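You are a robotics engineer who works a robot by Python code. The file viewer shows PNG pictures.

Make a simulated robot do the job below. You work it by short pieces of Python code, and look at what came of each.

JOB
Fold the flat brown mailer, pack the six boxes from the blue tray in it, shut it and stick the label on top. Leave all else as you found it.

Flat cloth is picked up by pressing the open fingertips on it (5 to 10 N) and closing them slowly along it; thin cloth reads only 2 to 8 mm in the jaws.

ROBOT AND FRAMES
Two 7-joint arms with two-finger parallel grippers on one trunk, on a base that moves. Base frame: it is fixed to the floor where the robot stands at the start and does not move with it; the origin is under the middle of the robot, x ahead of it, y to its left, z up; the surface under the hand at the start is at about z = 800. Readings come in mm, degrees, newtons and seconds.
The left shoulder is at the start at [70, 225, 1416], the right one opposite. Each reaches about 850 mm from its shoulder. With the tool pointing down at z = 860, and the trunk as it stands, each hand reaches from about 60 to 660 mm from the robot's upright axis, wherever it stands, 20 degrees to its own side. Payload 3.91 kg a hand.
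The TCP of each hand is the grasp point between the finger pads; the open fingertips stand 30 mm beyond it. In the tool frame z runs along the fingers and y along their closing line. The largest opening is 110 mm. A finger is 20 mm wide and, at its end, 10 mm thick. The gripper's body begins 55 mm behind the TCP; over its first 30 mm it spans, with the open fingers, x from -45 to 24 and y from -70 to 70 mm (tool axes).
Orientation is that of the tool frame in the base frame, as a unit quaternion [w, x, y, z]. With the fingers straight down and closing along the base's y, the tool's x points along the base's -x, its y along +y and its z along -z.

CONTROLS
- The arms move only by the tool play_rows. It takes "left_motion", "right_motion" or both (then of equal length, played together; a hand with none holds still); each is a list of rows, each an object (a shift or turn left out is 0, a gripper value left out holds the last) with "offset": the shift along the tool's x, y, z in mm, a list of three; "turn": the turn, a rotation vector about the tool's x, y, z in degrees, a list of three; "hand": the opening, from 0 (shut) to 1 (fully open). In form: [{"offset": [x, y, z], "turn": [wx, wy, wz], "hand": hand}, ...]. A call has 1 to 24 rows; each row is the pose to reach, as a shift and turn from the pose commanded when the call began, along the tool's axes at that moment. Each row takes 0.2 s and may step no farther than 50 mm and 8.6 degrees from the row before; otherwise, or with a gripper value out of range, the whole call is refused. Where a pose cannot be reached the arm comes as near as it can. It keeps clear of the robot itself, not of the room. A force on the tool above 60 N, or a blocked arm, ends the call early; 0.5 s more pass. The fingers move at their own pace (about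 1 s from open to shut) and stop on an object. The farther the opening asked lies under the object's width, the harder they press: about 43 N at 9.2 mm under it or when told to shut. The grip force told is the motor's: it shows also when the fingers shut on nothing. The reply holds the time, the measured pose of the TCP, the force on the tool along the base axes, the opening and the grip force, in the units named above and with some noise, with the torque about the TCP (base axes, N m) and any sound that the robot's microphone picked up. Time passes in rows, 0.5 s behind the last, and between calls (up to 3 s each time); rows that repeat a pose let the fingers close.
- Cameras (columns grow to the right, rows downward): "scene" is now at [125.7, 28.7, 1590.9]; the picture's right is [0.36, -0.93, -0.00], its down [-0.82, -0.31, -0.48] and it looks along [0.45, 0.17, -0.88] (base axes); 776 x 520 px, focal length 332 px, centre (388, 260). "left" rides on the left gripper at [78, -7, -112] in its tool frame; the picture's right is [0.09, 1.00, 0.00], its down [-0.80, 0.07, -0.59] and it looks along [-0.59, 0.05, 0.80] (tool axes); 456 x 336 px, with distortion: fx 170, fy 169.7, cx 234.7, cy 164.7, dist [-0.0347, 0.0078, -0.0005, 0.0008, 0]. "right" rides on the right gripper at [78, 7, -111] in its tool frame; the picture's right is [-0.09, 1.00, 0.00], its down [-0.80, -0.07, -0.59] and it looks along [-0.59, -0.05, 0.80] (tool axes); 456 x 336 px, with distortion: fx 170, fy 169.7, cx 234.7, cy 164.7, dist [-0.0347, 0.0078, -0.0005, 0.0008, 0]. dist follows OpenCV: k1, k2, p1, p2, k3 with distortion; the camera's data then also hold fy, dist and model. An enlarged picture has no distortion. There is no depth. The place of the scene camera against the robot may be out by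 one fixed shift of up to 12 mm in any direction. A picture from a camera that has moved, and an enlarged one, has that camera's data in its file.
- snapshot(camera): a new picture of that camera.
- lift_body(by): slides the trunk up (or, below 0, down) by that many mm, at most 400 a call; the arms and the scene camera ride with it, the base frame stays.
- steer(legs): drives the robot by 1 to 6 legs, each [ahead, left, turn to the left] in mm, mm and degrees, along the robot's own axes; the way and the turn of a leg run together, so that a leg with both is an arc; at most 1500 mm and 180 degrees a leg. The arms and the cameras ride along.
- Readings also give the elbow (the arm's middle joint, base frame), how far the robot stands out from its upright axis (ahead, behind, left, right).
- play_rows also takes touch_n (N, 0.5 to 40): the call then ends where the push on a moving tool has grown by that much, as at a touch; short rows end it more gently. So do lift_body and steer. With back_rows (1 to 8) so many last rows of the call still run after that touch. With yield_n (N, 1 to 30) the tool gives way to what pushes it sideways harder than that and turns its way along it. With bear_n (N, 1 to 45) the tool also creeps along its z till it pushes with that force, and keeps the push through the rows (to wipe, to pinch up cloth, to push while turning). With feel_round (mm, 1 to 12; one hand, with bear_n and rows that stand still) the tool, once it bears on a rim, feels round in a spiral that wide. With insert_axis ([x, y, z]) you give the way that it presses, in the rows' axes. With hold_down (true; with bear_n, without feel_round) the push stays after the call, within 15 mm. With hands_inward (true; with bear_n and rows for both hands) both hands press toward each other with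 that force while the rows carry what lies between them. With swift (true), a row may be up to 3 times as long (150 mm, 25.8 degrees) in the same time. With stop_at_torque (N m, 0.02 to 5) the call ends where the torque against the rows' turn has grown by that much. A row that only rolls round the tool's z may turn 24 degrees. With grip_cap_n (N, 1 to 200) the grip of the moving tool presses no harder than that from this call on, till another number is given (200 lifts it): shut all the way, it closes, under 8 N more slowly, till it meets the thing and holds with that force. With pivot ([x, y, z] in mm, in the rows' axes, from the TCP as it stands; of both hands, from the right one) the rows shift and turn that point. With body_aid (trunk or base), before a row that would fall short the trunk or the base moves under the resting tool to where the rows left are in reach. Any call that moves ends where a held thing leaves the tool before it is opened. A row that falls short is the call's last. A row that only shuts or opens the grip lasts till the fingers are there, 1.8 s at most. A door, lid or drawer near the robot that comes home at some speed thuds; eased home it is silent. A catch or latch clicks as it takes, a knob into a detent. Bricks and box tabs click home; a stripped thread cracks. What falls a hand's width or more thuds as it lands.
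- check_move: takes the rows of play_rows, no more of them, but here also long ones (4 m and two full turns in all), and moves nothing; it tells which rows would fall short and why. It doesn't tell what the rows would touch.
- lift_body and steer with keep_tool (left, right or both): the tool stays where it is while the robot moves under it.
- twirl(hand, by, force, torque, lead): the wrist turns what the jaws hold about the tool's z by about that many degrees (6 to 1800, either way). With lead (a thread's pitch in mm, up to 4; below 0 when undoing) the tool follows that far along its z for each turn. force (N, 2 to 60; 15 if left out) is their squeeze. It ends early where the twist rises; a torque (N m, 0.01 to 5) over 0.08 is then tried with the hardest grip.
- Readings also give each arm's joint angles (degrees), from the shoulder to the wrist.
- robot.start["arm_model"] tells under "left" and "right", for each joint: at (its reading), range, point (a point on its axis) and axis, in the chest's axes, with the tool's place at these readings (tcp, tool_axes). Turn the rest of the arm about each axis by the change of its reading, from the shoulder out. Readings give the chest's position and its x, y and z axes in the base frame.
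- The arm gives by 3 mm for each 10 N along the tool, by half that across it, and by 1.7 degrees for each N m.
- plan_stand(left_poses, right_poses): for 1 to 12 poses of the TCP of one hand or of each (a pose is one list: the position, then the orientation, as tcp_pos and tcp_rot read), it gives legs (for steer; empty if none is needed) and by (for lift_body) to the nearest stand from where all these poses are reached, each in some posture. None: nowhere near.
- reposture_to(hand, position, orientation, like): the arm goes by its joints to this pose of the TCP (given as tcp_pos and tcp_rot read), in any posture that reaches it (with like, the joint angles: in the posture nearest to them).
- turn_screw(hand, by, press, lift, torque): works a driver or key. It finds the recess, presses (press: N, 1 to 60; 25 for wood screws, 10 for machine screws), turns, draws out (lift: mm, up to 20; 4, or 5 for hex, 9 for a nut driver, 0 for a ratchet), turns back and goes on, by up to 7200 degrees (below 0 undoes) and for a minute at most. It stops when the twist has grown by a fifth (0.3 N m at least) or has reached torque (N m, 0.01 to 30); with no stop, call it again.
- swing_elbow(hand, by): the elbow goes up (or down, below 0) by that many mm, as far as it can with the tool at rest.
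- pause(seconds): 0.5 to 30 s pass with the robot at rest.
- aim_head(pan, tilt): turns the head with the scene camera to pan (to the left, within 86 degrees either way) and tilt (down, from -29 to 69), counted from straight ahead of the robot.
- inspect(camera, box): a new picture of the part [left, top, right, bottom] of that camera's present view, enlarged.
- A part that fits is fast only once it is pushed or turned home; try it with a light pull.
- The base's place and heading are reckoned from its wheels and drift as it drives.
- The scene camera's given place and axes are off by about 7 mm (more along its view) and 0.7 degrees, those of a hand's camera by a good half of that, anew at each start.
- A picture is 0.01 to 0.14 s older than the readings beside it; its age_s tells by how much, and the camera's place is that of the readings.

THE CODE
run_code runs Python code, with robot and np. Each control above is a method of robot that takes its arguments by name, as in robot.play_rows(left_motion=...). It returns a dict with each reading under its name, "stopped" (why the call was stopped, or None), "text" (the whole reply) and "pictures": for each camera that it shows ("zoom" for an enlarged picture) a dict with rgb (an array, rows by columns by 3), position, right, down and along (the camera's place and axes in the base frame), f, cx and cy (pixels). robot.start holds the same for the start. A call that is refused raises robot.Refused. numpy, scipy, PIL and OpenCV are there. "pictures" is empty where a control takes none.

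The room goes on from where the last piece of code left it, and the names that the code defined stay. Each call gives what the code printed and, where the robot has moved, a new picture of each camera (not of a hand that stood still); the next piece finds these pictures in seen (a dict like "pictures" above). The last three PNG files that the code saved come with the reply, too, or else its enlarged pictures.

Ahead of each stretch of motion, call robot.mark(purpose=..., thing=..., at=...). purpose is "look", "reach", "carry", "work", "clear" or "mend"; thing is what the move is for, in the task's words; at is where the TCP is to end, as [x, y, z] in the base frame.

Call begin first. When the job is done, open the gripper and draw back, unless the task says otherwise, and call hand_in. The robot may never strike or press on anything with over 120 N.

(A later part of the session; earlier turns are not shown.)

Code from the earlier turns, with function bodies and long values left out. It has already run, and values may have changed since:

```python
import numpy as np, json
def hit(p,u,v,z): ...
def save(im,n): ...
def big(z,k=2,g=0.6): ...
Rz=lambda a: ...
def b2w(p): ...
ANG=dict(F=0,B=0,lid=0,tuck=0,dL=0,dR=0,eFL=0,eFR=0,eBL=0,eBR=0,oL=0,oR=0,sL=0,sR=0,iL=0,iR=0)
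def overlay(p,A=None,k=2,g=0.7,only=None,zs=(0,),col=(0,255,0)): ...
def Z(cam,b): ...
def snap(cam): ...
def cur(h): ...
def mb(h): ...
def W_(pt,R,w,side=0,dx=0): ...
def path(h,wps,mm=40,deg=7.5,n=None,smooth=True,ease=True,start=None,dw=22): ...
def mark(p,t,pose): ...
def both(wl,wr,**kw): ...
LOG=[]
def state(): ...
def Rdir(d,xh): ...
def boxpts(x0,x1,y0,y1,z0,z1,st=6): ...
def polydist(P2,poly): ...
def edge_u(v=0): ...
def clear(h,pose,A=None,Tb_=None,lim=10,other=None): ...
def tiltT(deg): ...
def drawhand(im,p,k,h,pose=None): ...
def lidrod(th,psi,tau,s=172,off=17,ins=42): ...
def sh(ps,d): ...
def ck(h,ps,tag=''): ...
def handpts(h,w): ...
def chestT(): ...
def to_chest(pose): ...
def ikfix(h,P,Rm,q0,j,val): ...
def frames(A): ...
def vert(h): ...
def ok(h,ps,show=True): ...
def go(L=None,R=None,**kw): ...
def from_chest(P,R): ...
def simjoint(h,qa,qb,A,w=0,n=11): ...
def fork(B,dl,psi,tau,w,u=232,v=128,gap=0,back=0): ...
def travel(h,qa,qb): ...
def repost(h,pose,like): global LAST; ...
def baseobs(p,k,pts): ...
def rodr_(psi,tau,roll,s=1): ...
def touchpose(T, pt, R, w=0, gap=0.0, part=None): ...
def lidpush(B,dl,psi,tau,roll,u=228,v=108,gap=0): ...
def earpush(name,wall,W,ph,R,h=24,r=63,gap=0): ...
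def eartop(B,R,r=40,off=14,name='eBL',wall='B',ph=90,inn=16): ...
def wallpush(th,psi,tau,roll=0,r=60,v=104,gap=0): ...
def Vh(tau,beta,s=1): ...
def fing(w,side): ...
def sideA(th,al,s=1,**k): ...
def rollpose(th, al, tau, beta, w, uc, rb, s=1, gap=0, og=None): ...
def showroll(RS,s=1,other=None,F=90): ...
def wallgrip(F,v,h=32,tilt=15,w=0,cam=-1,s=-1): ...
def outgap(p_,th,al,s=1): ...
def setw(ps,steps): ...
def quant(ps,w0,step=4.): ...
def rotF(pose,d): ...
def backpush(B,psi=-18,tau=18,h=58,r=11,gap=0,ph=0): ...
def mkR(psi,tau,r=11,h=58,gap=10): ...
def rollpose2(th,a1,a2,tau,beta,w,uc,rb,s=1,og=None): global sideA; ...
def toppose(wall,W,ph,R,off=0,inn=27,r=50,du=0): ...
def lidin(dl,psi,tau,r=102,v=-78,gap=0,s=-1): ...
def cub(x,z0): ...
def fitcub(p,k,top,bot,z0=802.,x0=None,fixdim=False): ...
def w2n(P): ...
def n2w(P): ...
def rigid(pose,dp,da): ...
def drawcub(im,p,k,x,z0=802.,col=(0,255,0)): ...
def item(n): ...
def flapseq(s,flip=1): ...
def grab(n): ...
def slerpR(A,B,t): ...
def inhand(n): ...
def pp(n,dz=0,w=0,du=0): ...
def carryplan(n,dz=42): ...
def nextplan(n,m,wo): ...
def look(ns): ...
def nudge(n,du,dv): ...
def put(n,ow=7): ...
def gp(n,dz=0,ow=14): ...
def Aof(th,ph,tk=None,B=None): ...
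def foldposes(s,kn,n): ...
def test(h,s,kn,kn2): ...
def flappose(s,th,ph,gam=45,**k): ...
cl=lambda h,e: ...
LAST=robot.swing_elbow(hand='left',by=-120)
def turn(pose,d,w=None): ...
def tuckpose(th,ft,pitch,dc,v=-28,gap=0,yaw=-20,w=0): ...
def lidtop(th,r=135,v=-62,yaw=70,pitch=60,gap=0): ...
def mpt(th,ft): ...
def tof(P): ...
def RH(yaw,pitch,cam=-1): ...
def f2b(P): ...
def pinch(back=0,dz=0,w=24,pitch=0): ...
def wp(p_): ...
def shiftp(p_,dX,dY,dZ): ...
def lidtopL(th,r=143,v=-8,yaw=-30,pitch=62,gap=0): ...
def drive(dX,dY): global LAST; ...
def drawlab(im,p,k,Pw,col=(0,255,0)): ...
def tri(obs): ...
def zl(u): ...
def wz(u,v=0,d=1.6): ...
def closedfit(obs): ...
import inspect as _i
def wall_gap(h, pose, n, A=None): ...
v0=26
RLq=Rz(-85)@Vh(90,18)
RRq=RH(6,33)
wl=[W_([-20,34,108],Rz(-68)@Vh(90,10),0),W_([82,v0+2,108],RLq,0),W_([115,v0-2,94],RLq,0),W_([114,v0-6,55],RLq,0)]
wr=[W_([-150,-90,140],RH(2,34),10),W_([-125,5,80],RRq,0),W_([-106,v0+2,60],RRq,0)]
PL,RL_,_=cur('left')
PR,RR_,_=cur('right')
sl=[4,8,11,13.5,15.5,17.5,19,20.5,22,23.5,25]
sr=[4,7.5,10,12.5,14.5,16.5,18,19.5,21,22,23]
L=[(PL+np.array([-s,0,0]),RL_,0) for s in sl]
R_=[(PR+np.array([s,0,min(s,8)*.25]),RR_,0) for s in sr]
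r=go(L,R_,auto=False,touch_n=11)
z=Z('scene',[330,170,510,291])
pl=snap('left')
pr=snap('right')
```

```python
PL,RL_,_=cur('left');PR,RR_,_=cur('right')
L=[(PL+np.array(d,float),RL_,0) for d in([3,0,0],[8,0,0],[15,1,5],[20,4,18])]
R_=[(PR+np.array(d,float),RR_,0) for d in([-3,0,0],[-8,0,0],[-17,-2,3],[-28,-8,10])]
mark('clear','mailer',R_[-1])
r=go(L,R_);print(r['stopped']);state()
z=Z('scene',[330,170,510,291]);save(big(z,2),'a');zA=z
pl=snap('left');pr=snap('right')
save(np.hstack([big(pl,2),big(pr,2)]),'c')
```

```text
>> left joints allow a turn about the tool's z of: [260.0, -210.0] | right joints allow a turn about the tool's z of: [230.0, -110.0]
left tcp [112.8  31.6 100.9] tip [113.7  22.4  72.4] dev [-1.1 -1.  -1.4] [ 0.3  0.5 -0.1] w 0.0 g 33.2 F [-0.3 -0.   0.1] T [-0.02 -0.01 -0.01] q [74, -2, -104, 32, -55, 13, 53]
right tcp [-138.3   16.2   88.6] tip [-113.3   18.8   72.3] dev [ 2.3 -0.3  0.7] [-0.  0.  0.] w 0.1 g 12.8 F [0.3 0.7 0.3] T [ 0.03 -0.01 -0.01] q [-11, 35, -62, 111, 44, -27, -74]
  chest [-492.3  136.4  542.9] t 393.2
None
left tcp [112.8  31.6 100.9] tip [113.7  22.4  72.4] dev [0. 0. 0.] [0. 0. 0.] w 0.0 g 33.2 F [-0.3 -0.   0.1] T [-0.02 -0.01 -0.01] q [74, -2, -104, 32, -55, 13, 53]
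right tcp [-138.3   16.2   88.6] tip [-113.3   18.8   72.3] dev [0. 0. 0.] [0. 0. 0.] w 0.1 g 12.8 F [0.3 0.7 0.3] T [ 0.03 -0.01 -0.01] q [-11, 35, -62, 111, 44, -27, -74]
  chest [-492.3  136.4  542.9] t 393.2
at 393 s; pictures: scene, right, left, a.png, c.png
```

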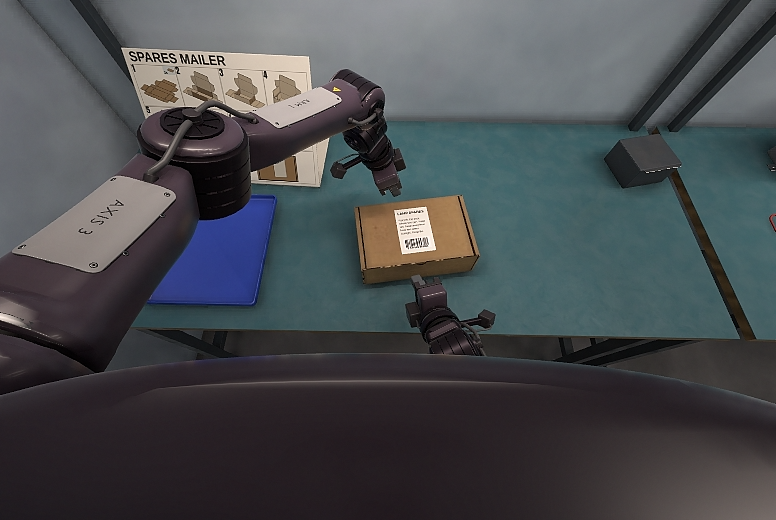

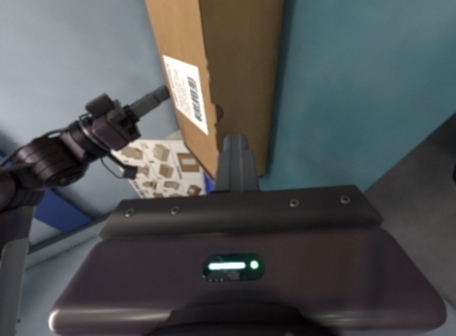

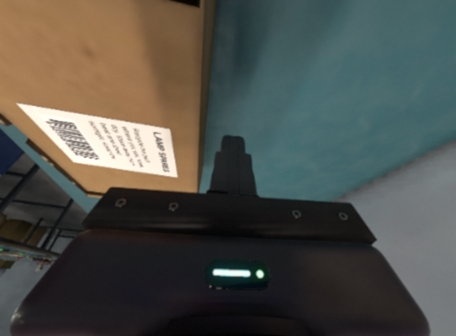

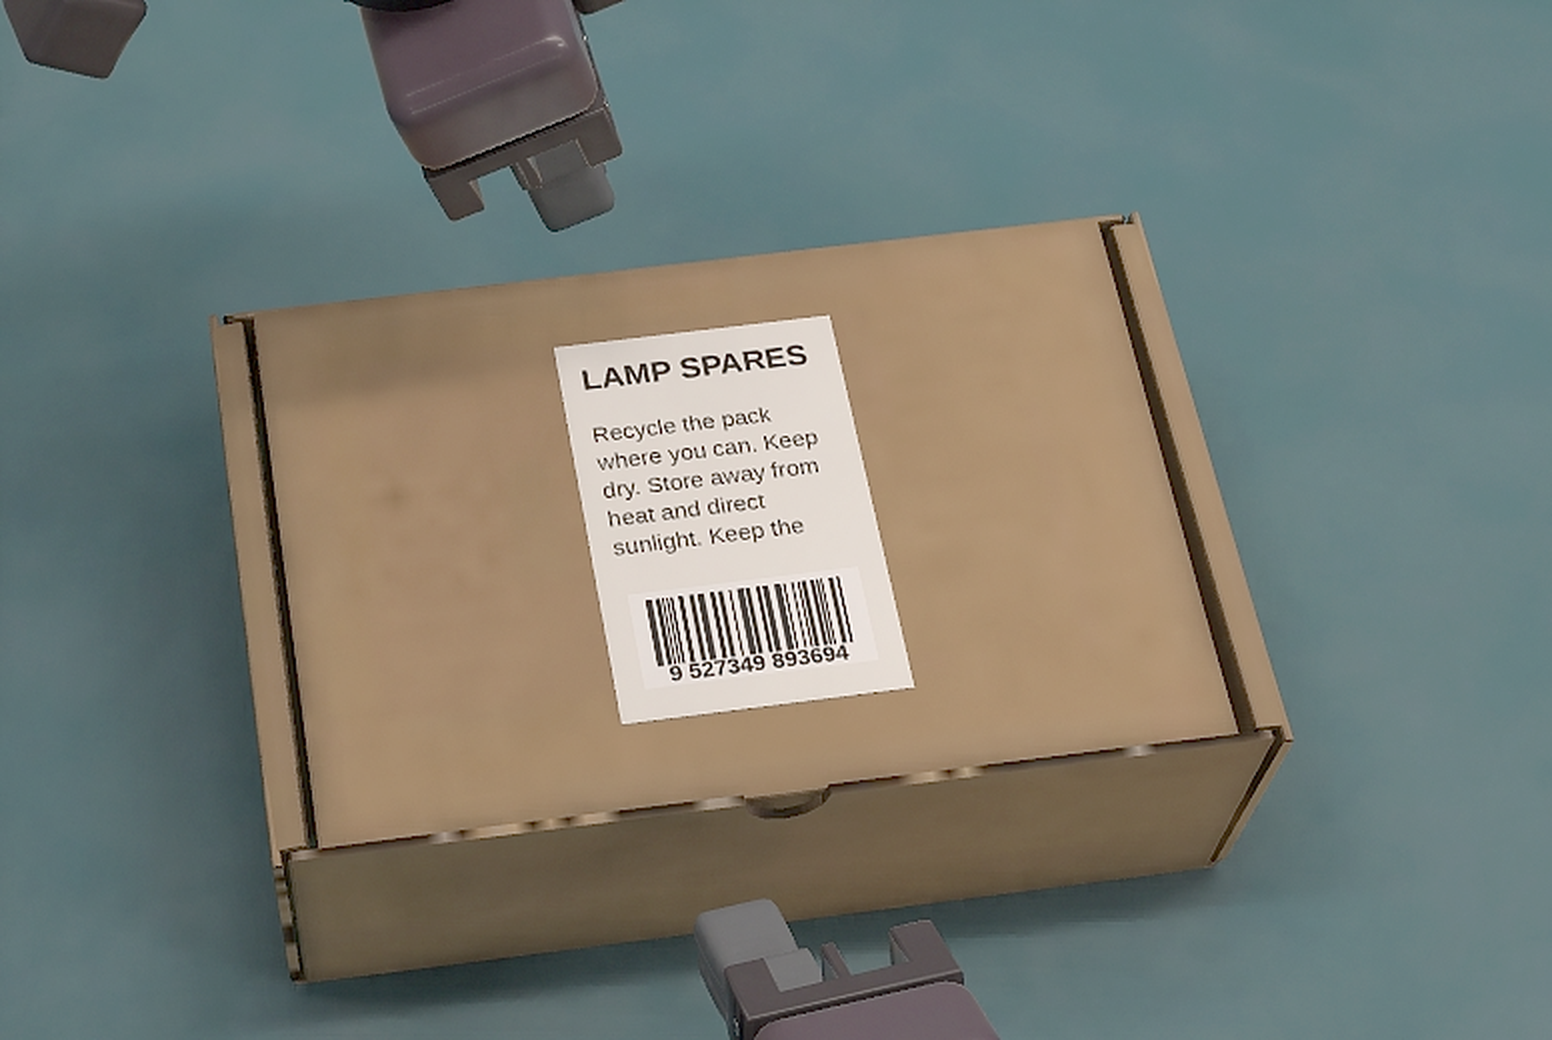

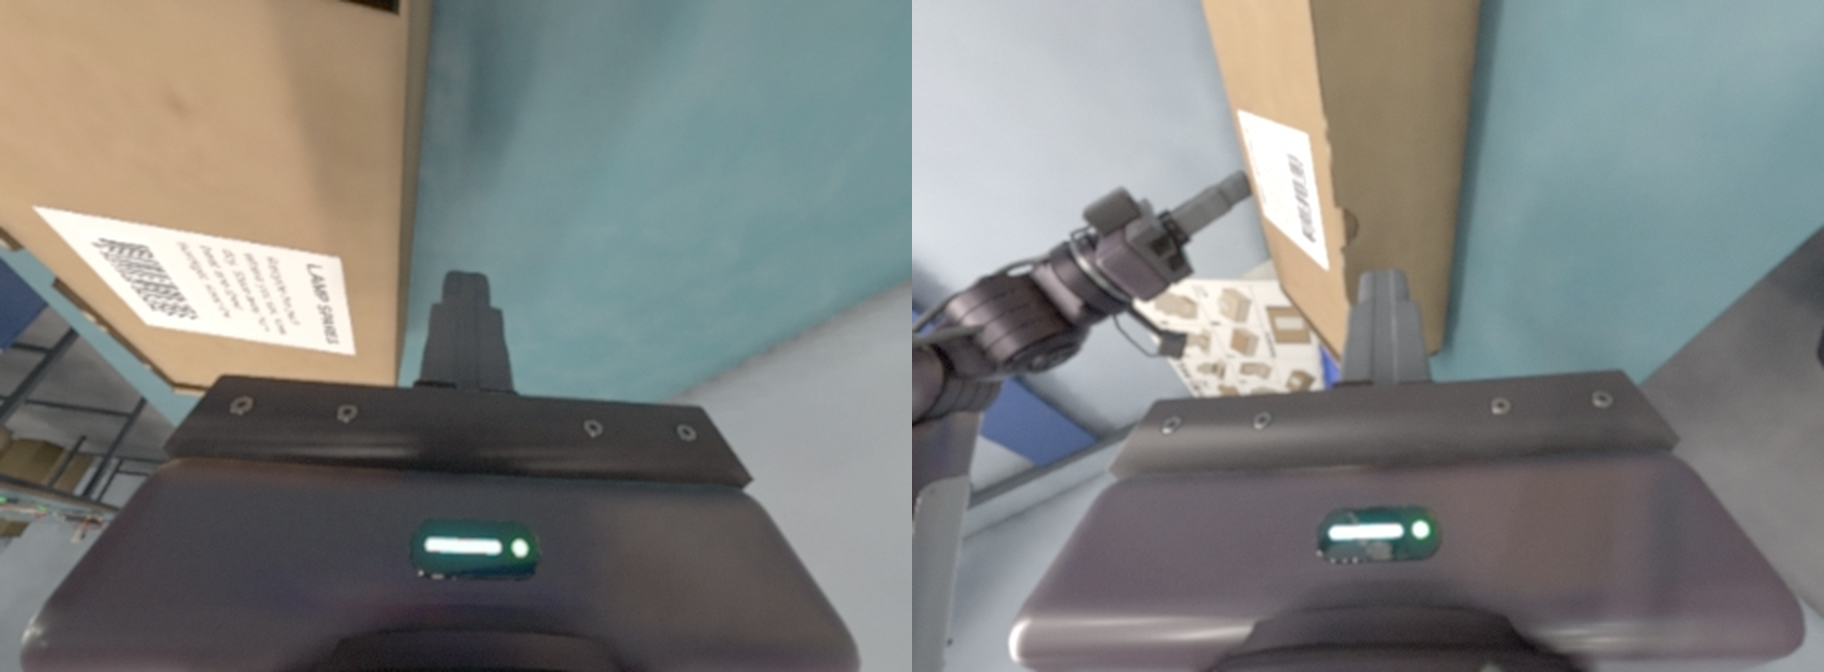

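```python
z1=Z('right',[125,35,275,146]);z2=Z('left',[5,70,205,217])
save(np.hstack([big(z1,2,1.0),big(z2,2,1.0)]),'a')
z3=Z('scene',[365,198,465,265]);save(big(z3,2,0.9),'b')
ANG.update(F=90.5,B=90.5,lid=91.5)
save(overlay(zA,ANG,2,only=['F','B','lid']),'c')
RLe=Rz(-70)@Vh(90,15)
wl=[W_([112,34,125],RLq,10),W_([60,95,195],Rz(-78)@Vh(90,17),55),W_([-70,185,225],RLe,95)]
wr=[W_([-150,-15,105],RRq,20),W_([-178,-120,165],RH(3,35),65),W_([-190,-200,200],RH(0,35),95)]
L,R_=both(wl,wr,mm=36)
print(len(L),ok('left',L),ok('right',R_))
for a,b in zip(L,R_):
    print((a[0]+30*a[1][:,2]).round(0),round(a[2]),clear('left',a,lim=25,other=b),'|',(b[0]+30*b[1][:,2]).round(0),round(b[2]),clear('right',b,lim=25))
print(w2n(b2w(L[-1][0])).round(0),w2n(b2w(R_[-1][0])).round(0))
```

```text
11 True True
[114.  25.  88.] 3 f-/B:21 f-/lid:22 hands:190 | [-123.   12.   80.] 4 
[112.  32. 120.] 9 hands:213 | [-140.   -2.   94.] 13 
[106.  46. 148.] 22 hands:227 | [-153.  -21.  109.] 23 
[ 91.  64. 171.] 35 hands:229 | [-161.  -42.  124.] 33 
[ 71.  84. 188.] 48 hands:228 | [-167.  -65.  137.] 43 
[ 49. 105. 200.] 59 hands:234 | [-172.  -89.  150.] 52 
[ 25. 124. 210.] 68 hands:249 | [-177. -113.  162.] 62 
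[ -1. 143. 217.] 76 hands:270 | [-181. -137.  173.] 72 
[-28. 160. 222.] 84 hands:298 | [-185. -162.  185.] 81 
[-56. 177. 225.] 91 hands:325 | [-189. -187.  195.] 90 
[-70. 185. 225.] 95 hands:337 | [-190. -200.  200.] 95 
[ 104.  408. 1056.] [  33.   -4. 1020.]
at 393 s; pictures: scene, a.png, b.png, c.png
```

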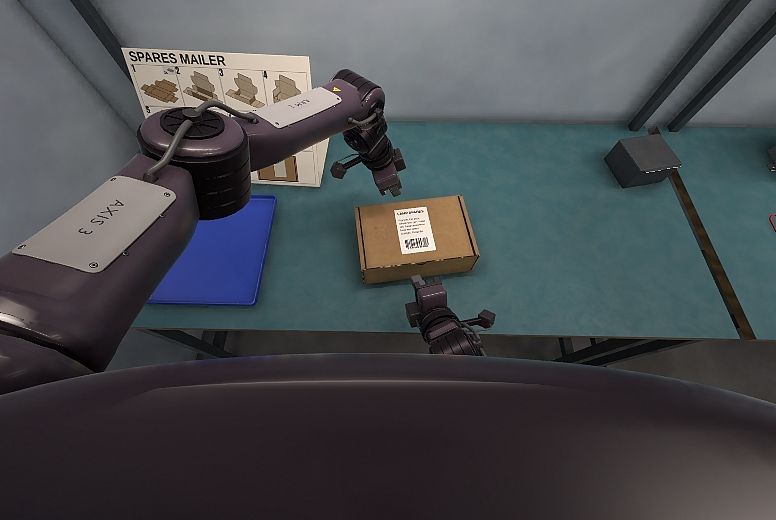

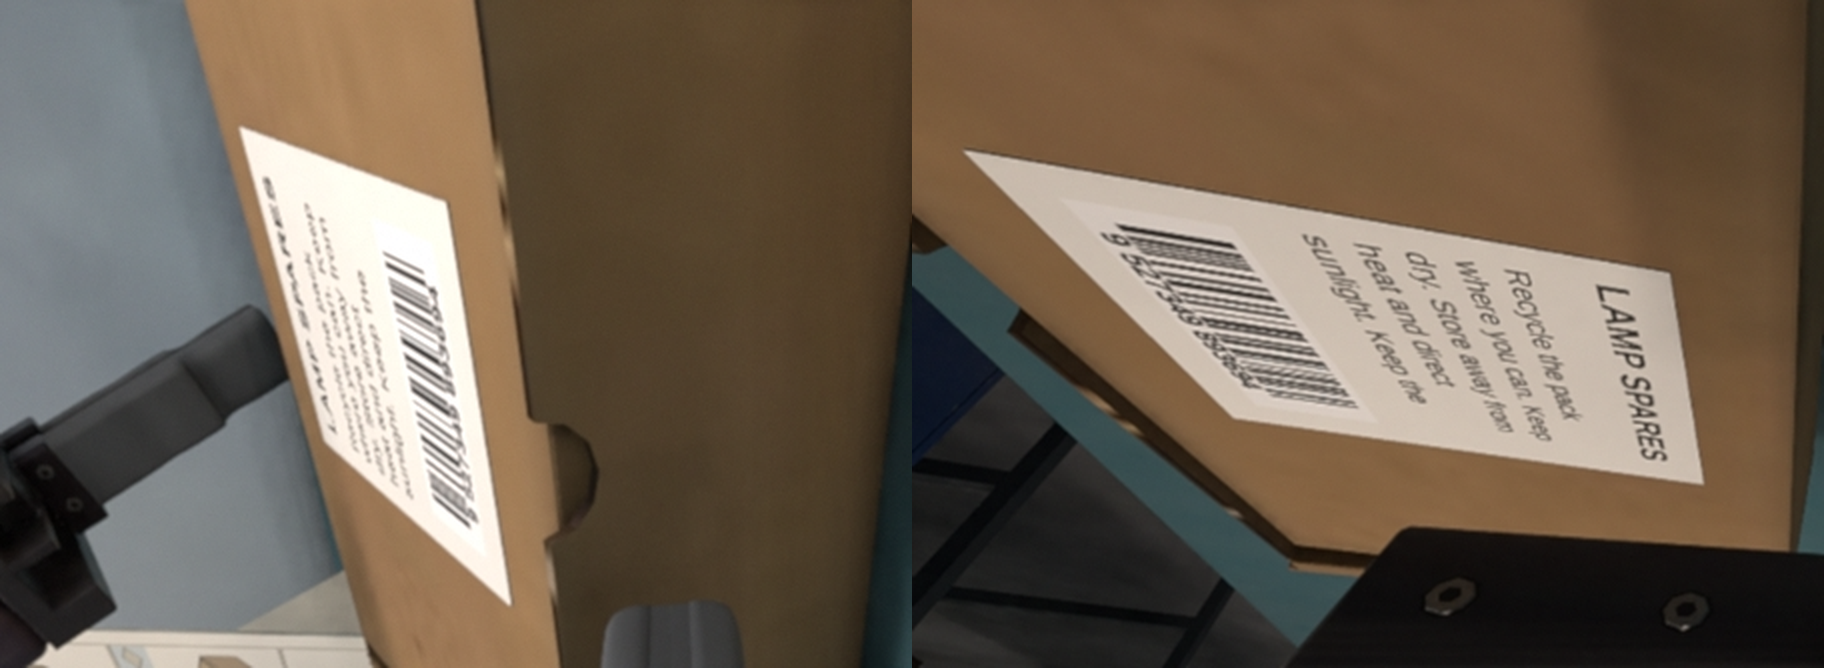

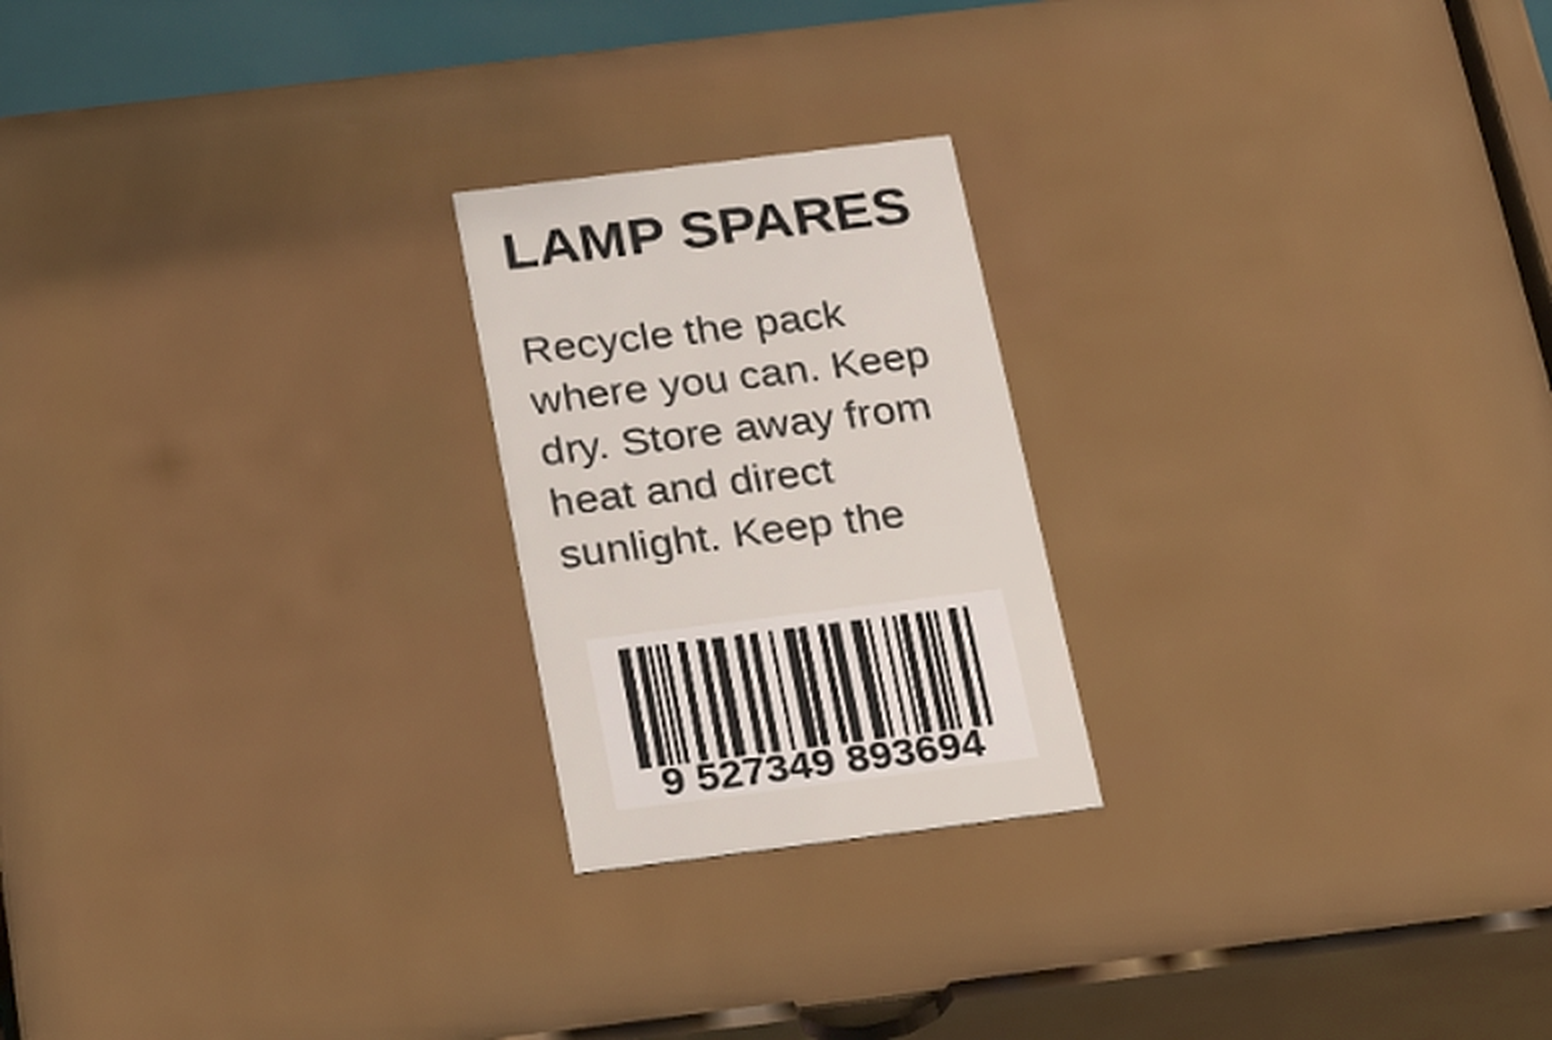

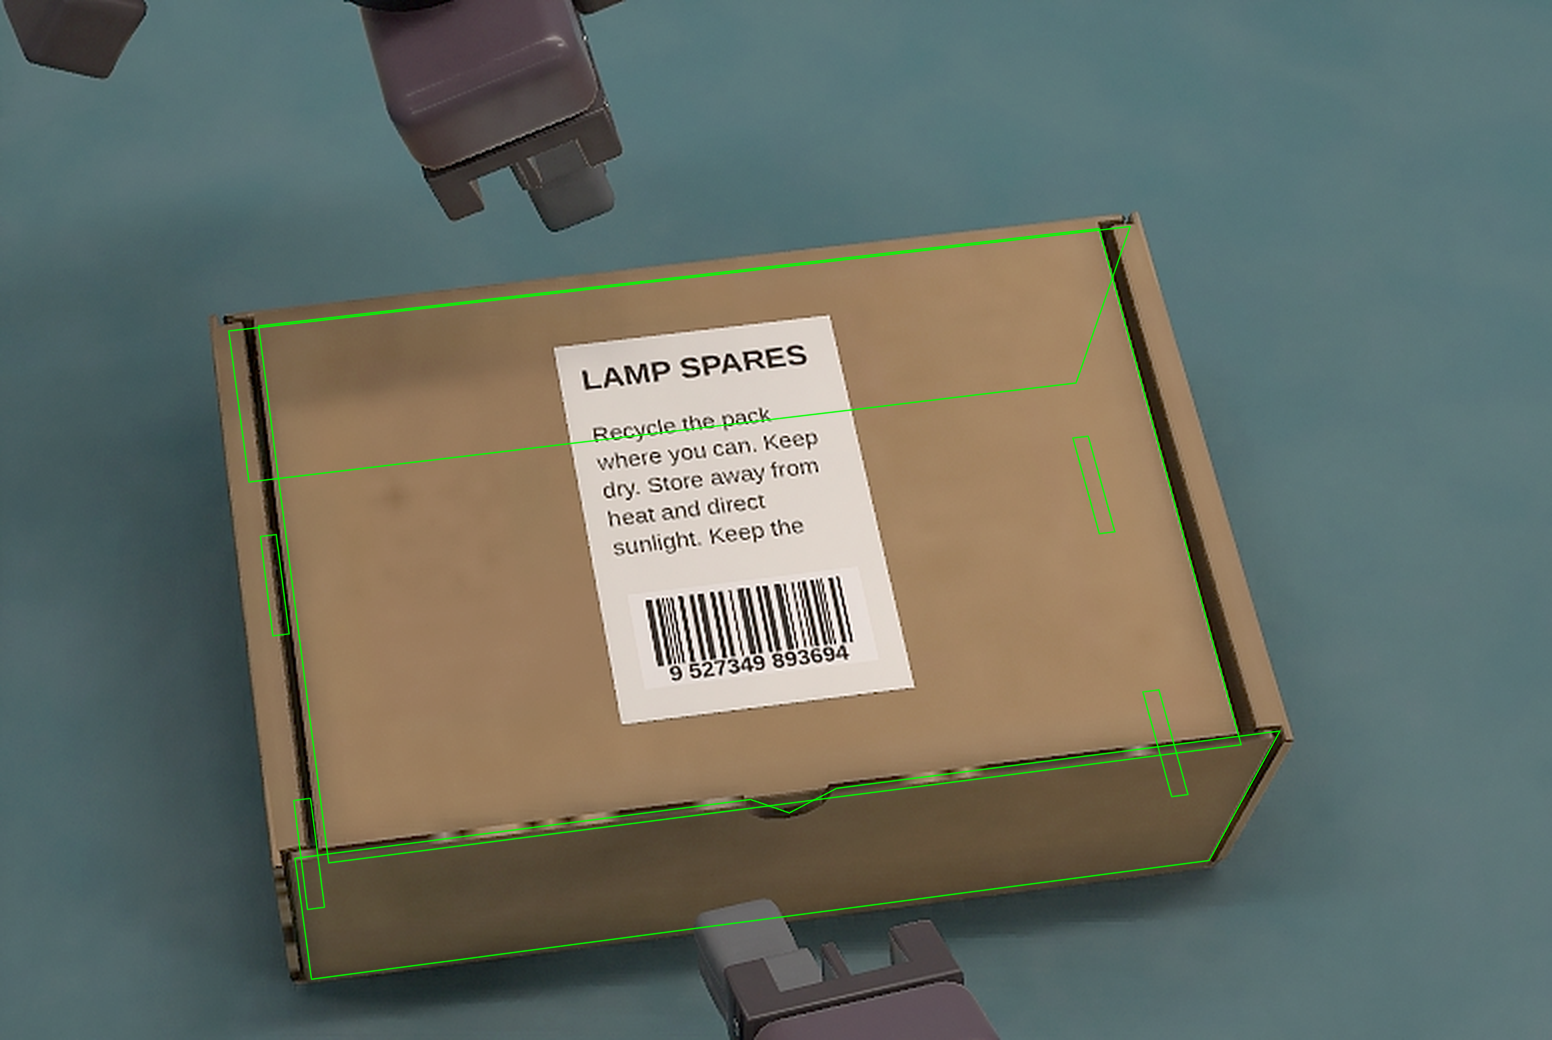

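```python
p=snap('scene')
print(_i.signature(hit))
for uv in[(143,137),(118,200),(122,48),(310,55)]:
    for zz in(800,1000):
        d=p['right']*(uv[0]-p['cx'])/p['f']+p['down']*(uv[1]-p['cy'])/p['f']+p['along']
        P=p['position']+d*(zz-p['position'][2])/d[2];print(uv,zz,w2n(P).round(0))
print('elbow now',w2n(LAST['left_elbow']).round(0),'before',w2n([619.5,804.8,1252.7]).round(0),'chest',w2n(LAST['chest position']).round(0),'tcp',w2n(LAST['left_tcp_pos']).round(0))
print('max elbow Y so far',max(w2n(l['left_elbow'])[1] for l in LOG if 'left_elbow' in l))
```

```text
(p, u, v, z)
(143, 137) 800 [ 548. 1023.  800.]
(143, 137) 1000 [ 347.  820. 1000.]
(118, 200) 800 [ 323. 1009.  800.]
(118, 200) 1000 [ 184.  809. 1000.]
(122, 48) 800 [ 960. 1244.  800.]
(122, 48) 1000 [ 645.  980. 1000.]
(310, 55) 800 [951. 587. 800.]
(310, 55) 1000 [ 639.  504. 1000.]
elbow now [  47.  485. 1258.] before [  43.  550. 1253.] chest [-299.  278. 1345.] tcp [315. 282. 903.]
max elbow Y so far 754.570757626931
at 393 s; pictures: none, as the robot has not moved
```

```python
wl=[W_([112,32,125],RLq,10),W_([55,80,195],Rz(-78)@Vh(90,17),55),W_([-100,160,230],RLe,100)]
wr=[W_([-150,-15,105],RRq,20),W_([-178,-120,165],RH(3,35),65),W_([-190,-200,200],RH(0,35),100)]
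L,R_=both(wl,wr,mm=38)
mark('clear','mailer',L[-1])
r=go(L,R_);print(r['stopped']);state()
z=Z('scene',[330,170,510,291]);save(big(z,2),'a')
z=Z('scene',[100,30,776,483]);save(big(z,2),'b')
pl=snap('left');pr=snap('right')
save(np.hstack([big(pl,2),big(pr,2)]),'c')
```

```text
>> left joints allow a turn about the tool's z of: [280.0, -70.0] | right joints allow a turn about the tool's z of: [200.0, -140.0]
left tcp [-99.7 169.6 258.3] tip [-97.2 162.3 229.3] dev [ 2.9  2.3 -0.7] [ 0.1  0.2 -0. ] w 100.4 g 0.1 F [ 0.  -0.4 -0.2] T [-0.    0.01  0.01] q [85, 47, -91, 125, -74, -10, 105]
right tcp [-214.5 -199.2  216.8] tip [-190.  -199.1  199.6] dev [ 0.   0.8 -0.4] [-0.1  0.1  0.3] w 99.3 g 0.1 F [-0.3 -0.5 -0.3] T [ 0.    0.   -0.02] q [-26, 101, -55, 141, 53, -25, -33]
  chest [-493.5  137.3  546.3] t 396.2
None
left tcp [-99.7 169.6 258.3] tip [-97.2 162.3 229.3] dev [0. 0. 0.] [0. 0. 0.] w 100.4 g 0.1 F [ 0.  -0.4 -0.2] T [-0.    0.01  0.01] q [85, 47, -91, 125, -74, -10, 105]
right tcp [-214.5 -199.2  216.8] tip [-190.  -199.1  199.6] dev [0. 0. 0.] [0. 0. 0.] w 99.3 g 0.1 F [-0.3 -0.5 -0.3] T [ 0.    0.   -0.02] q [-26, 101, -55, 141, 53, -25, -33]
  chest [-493.5  137.3  546.3] t 396.2
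at 396 s; pictures: scene, right, left, a.png, b.png, c.png
```

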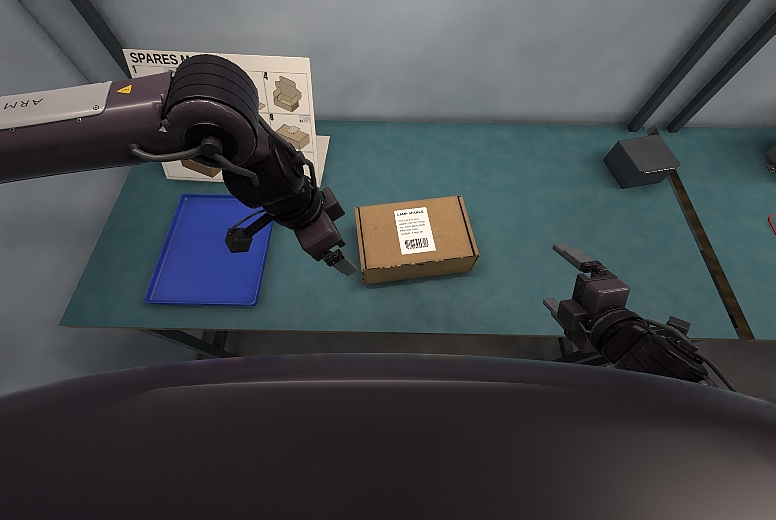

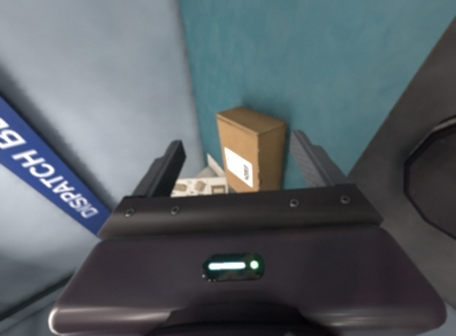

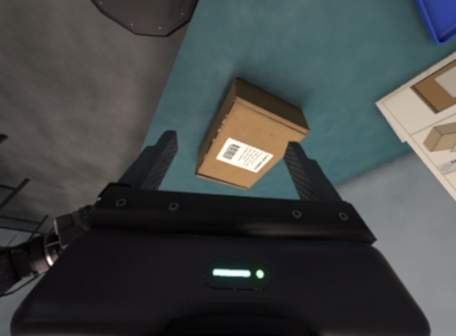

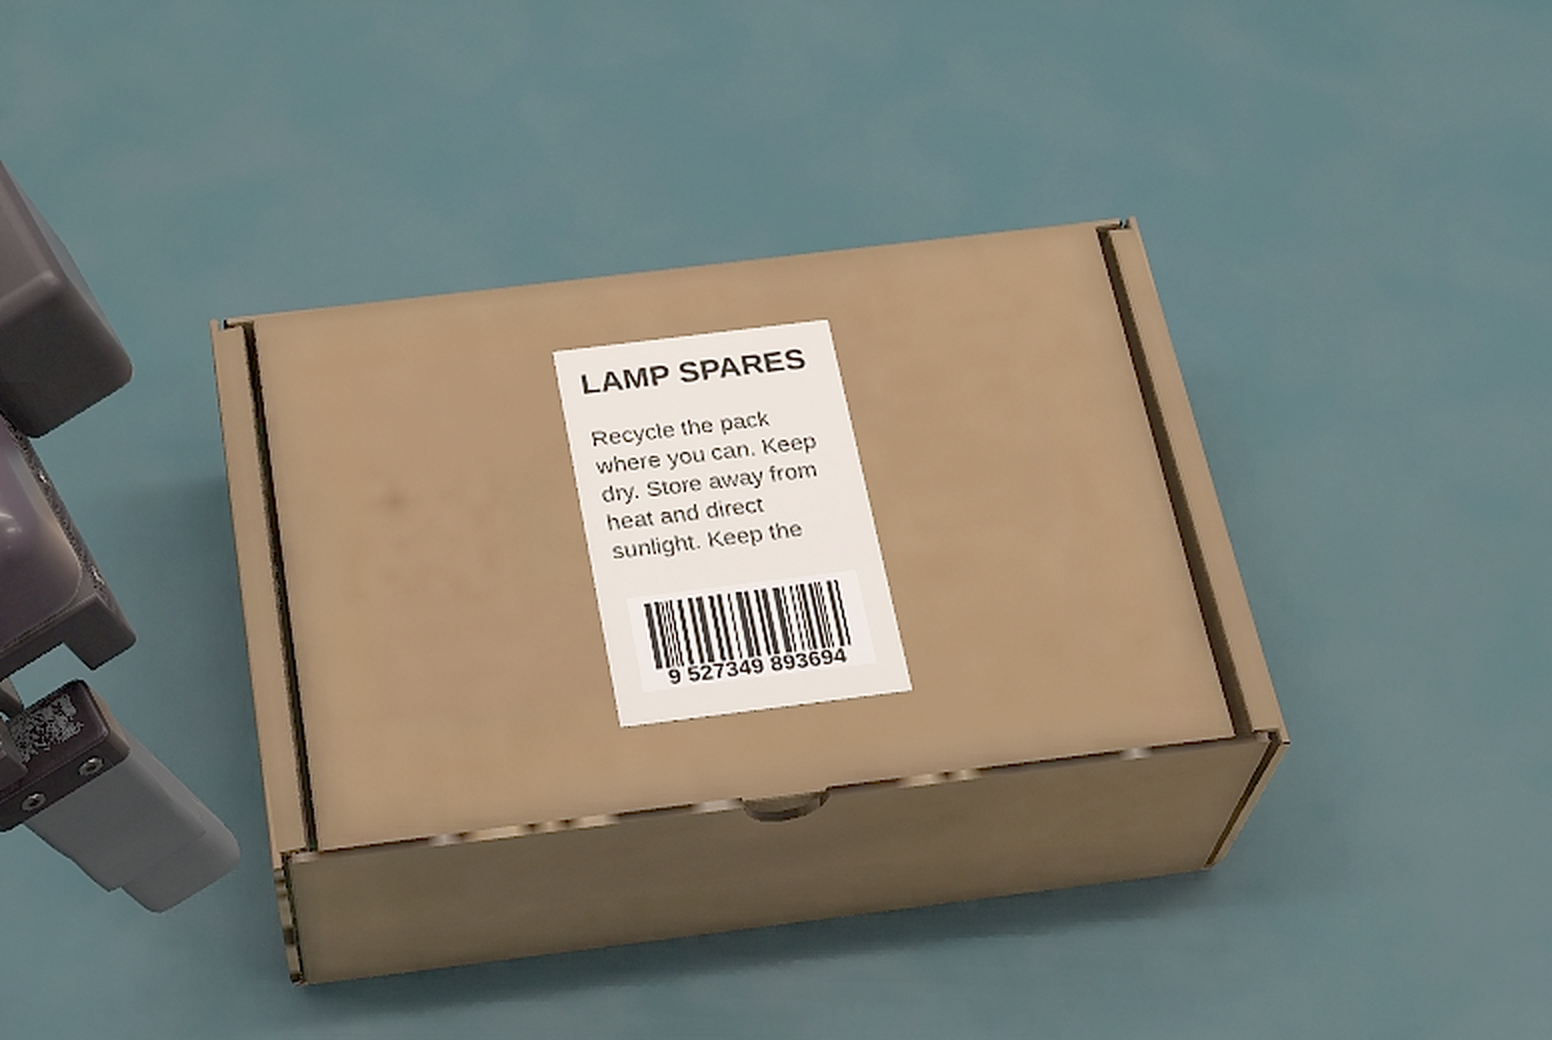

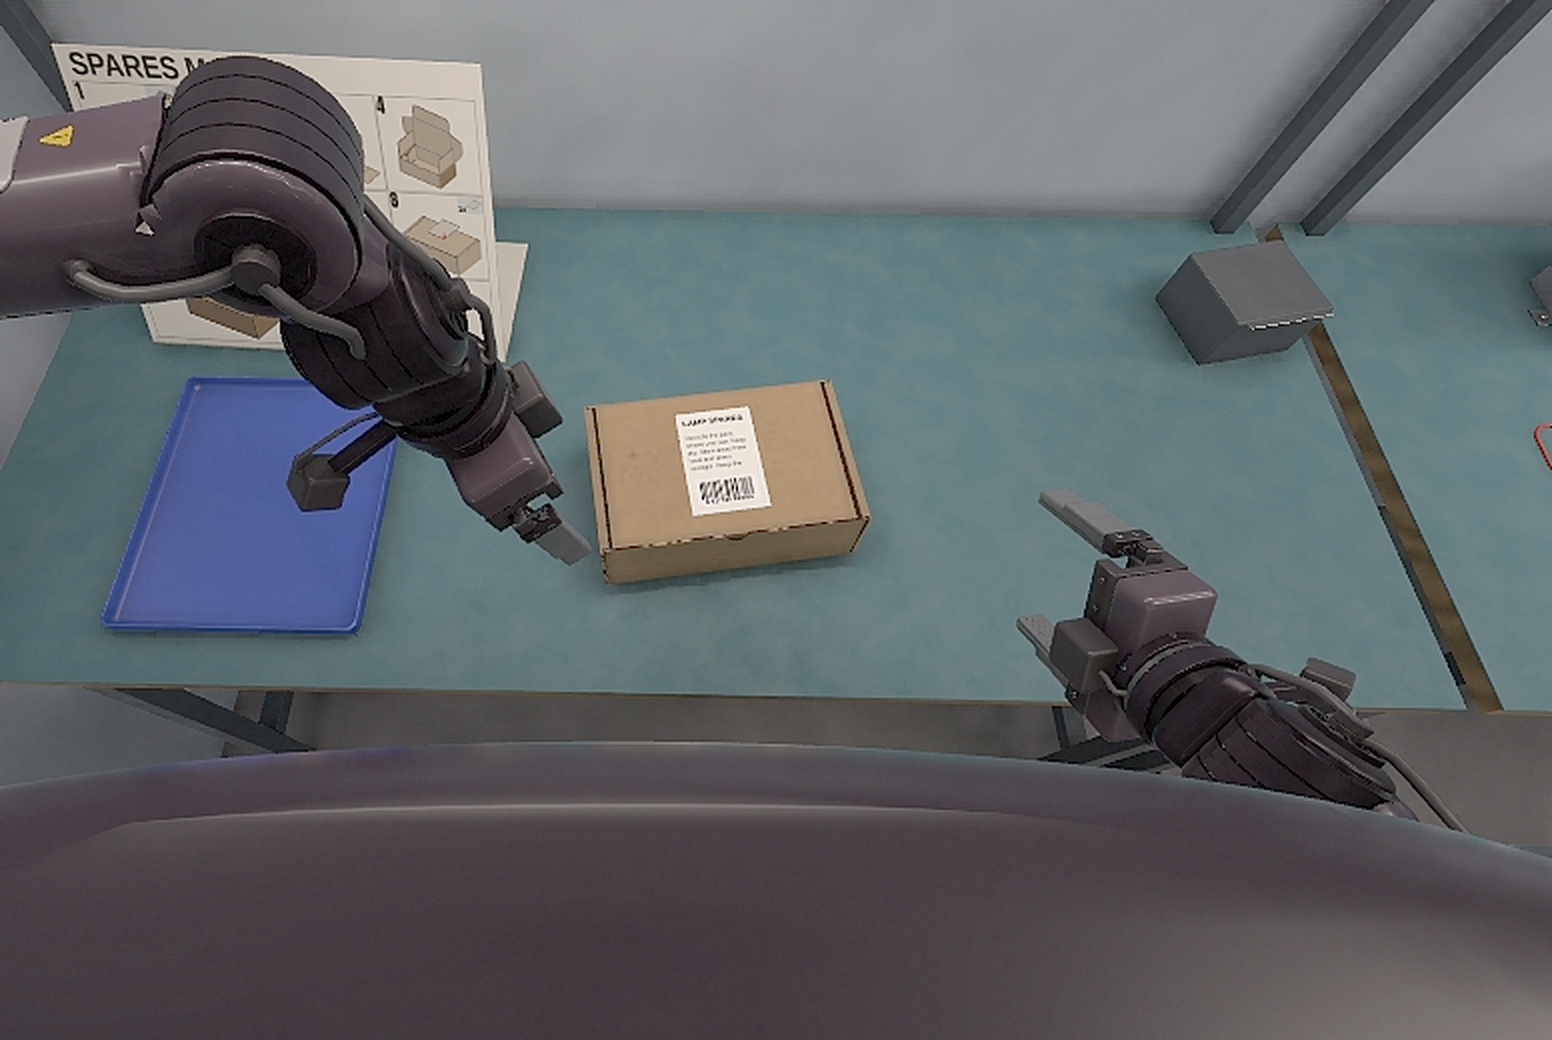

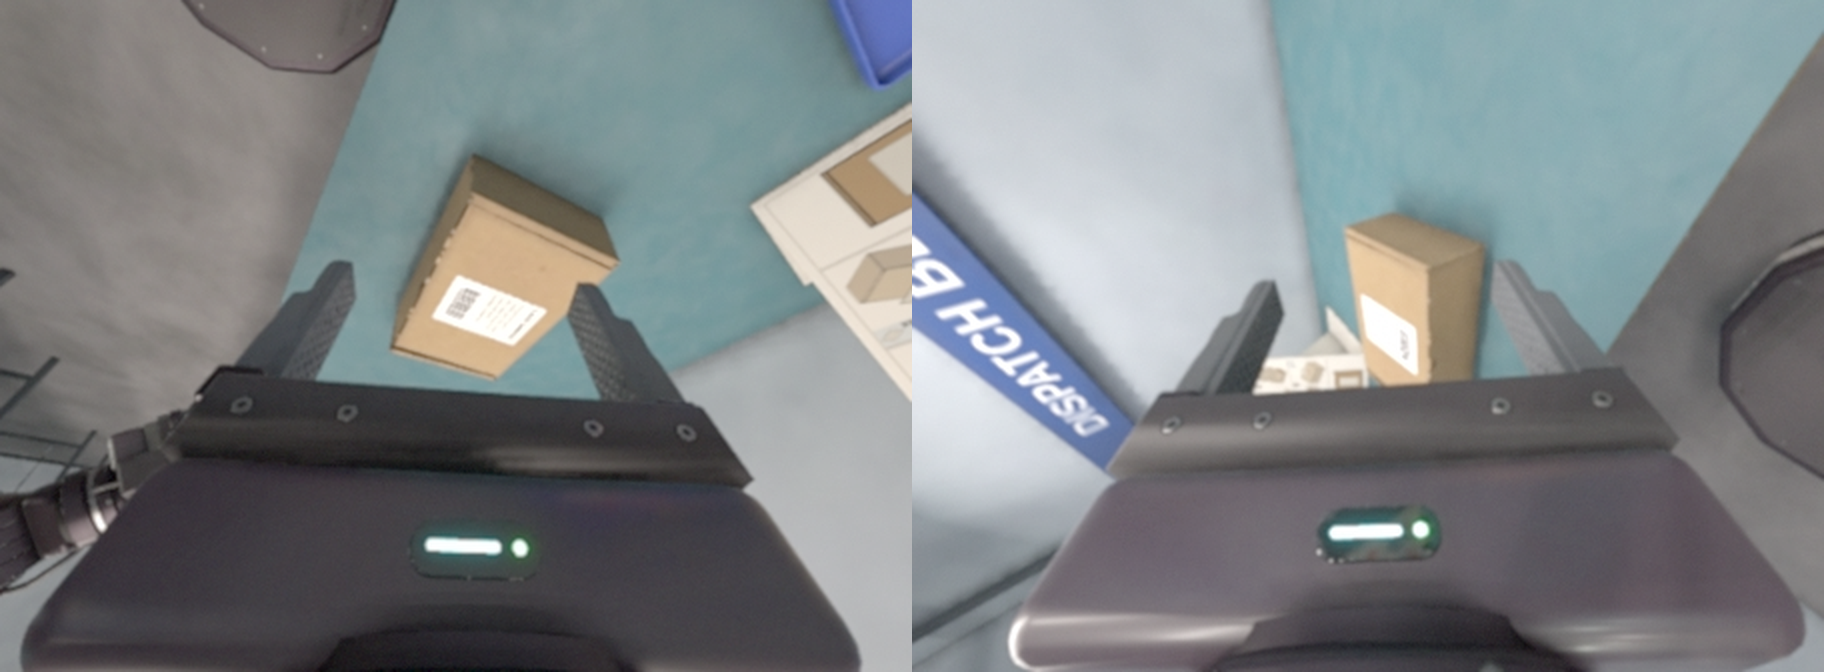

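Request:
hand_in()

```text
Handed in.
```

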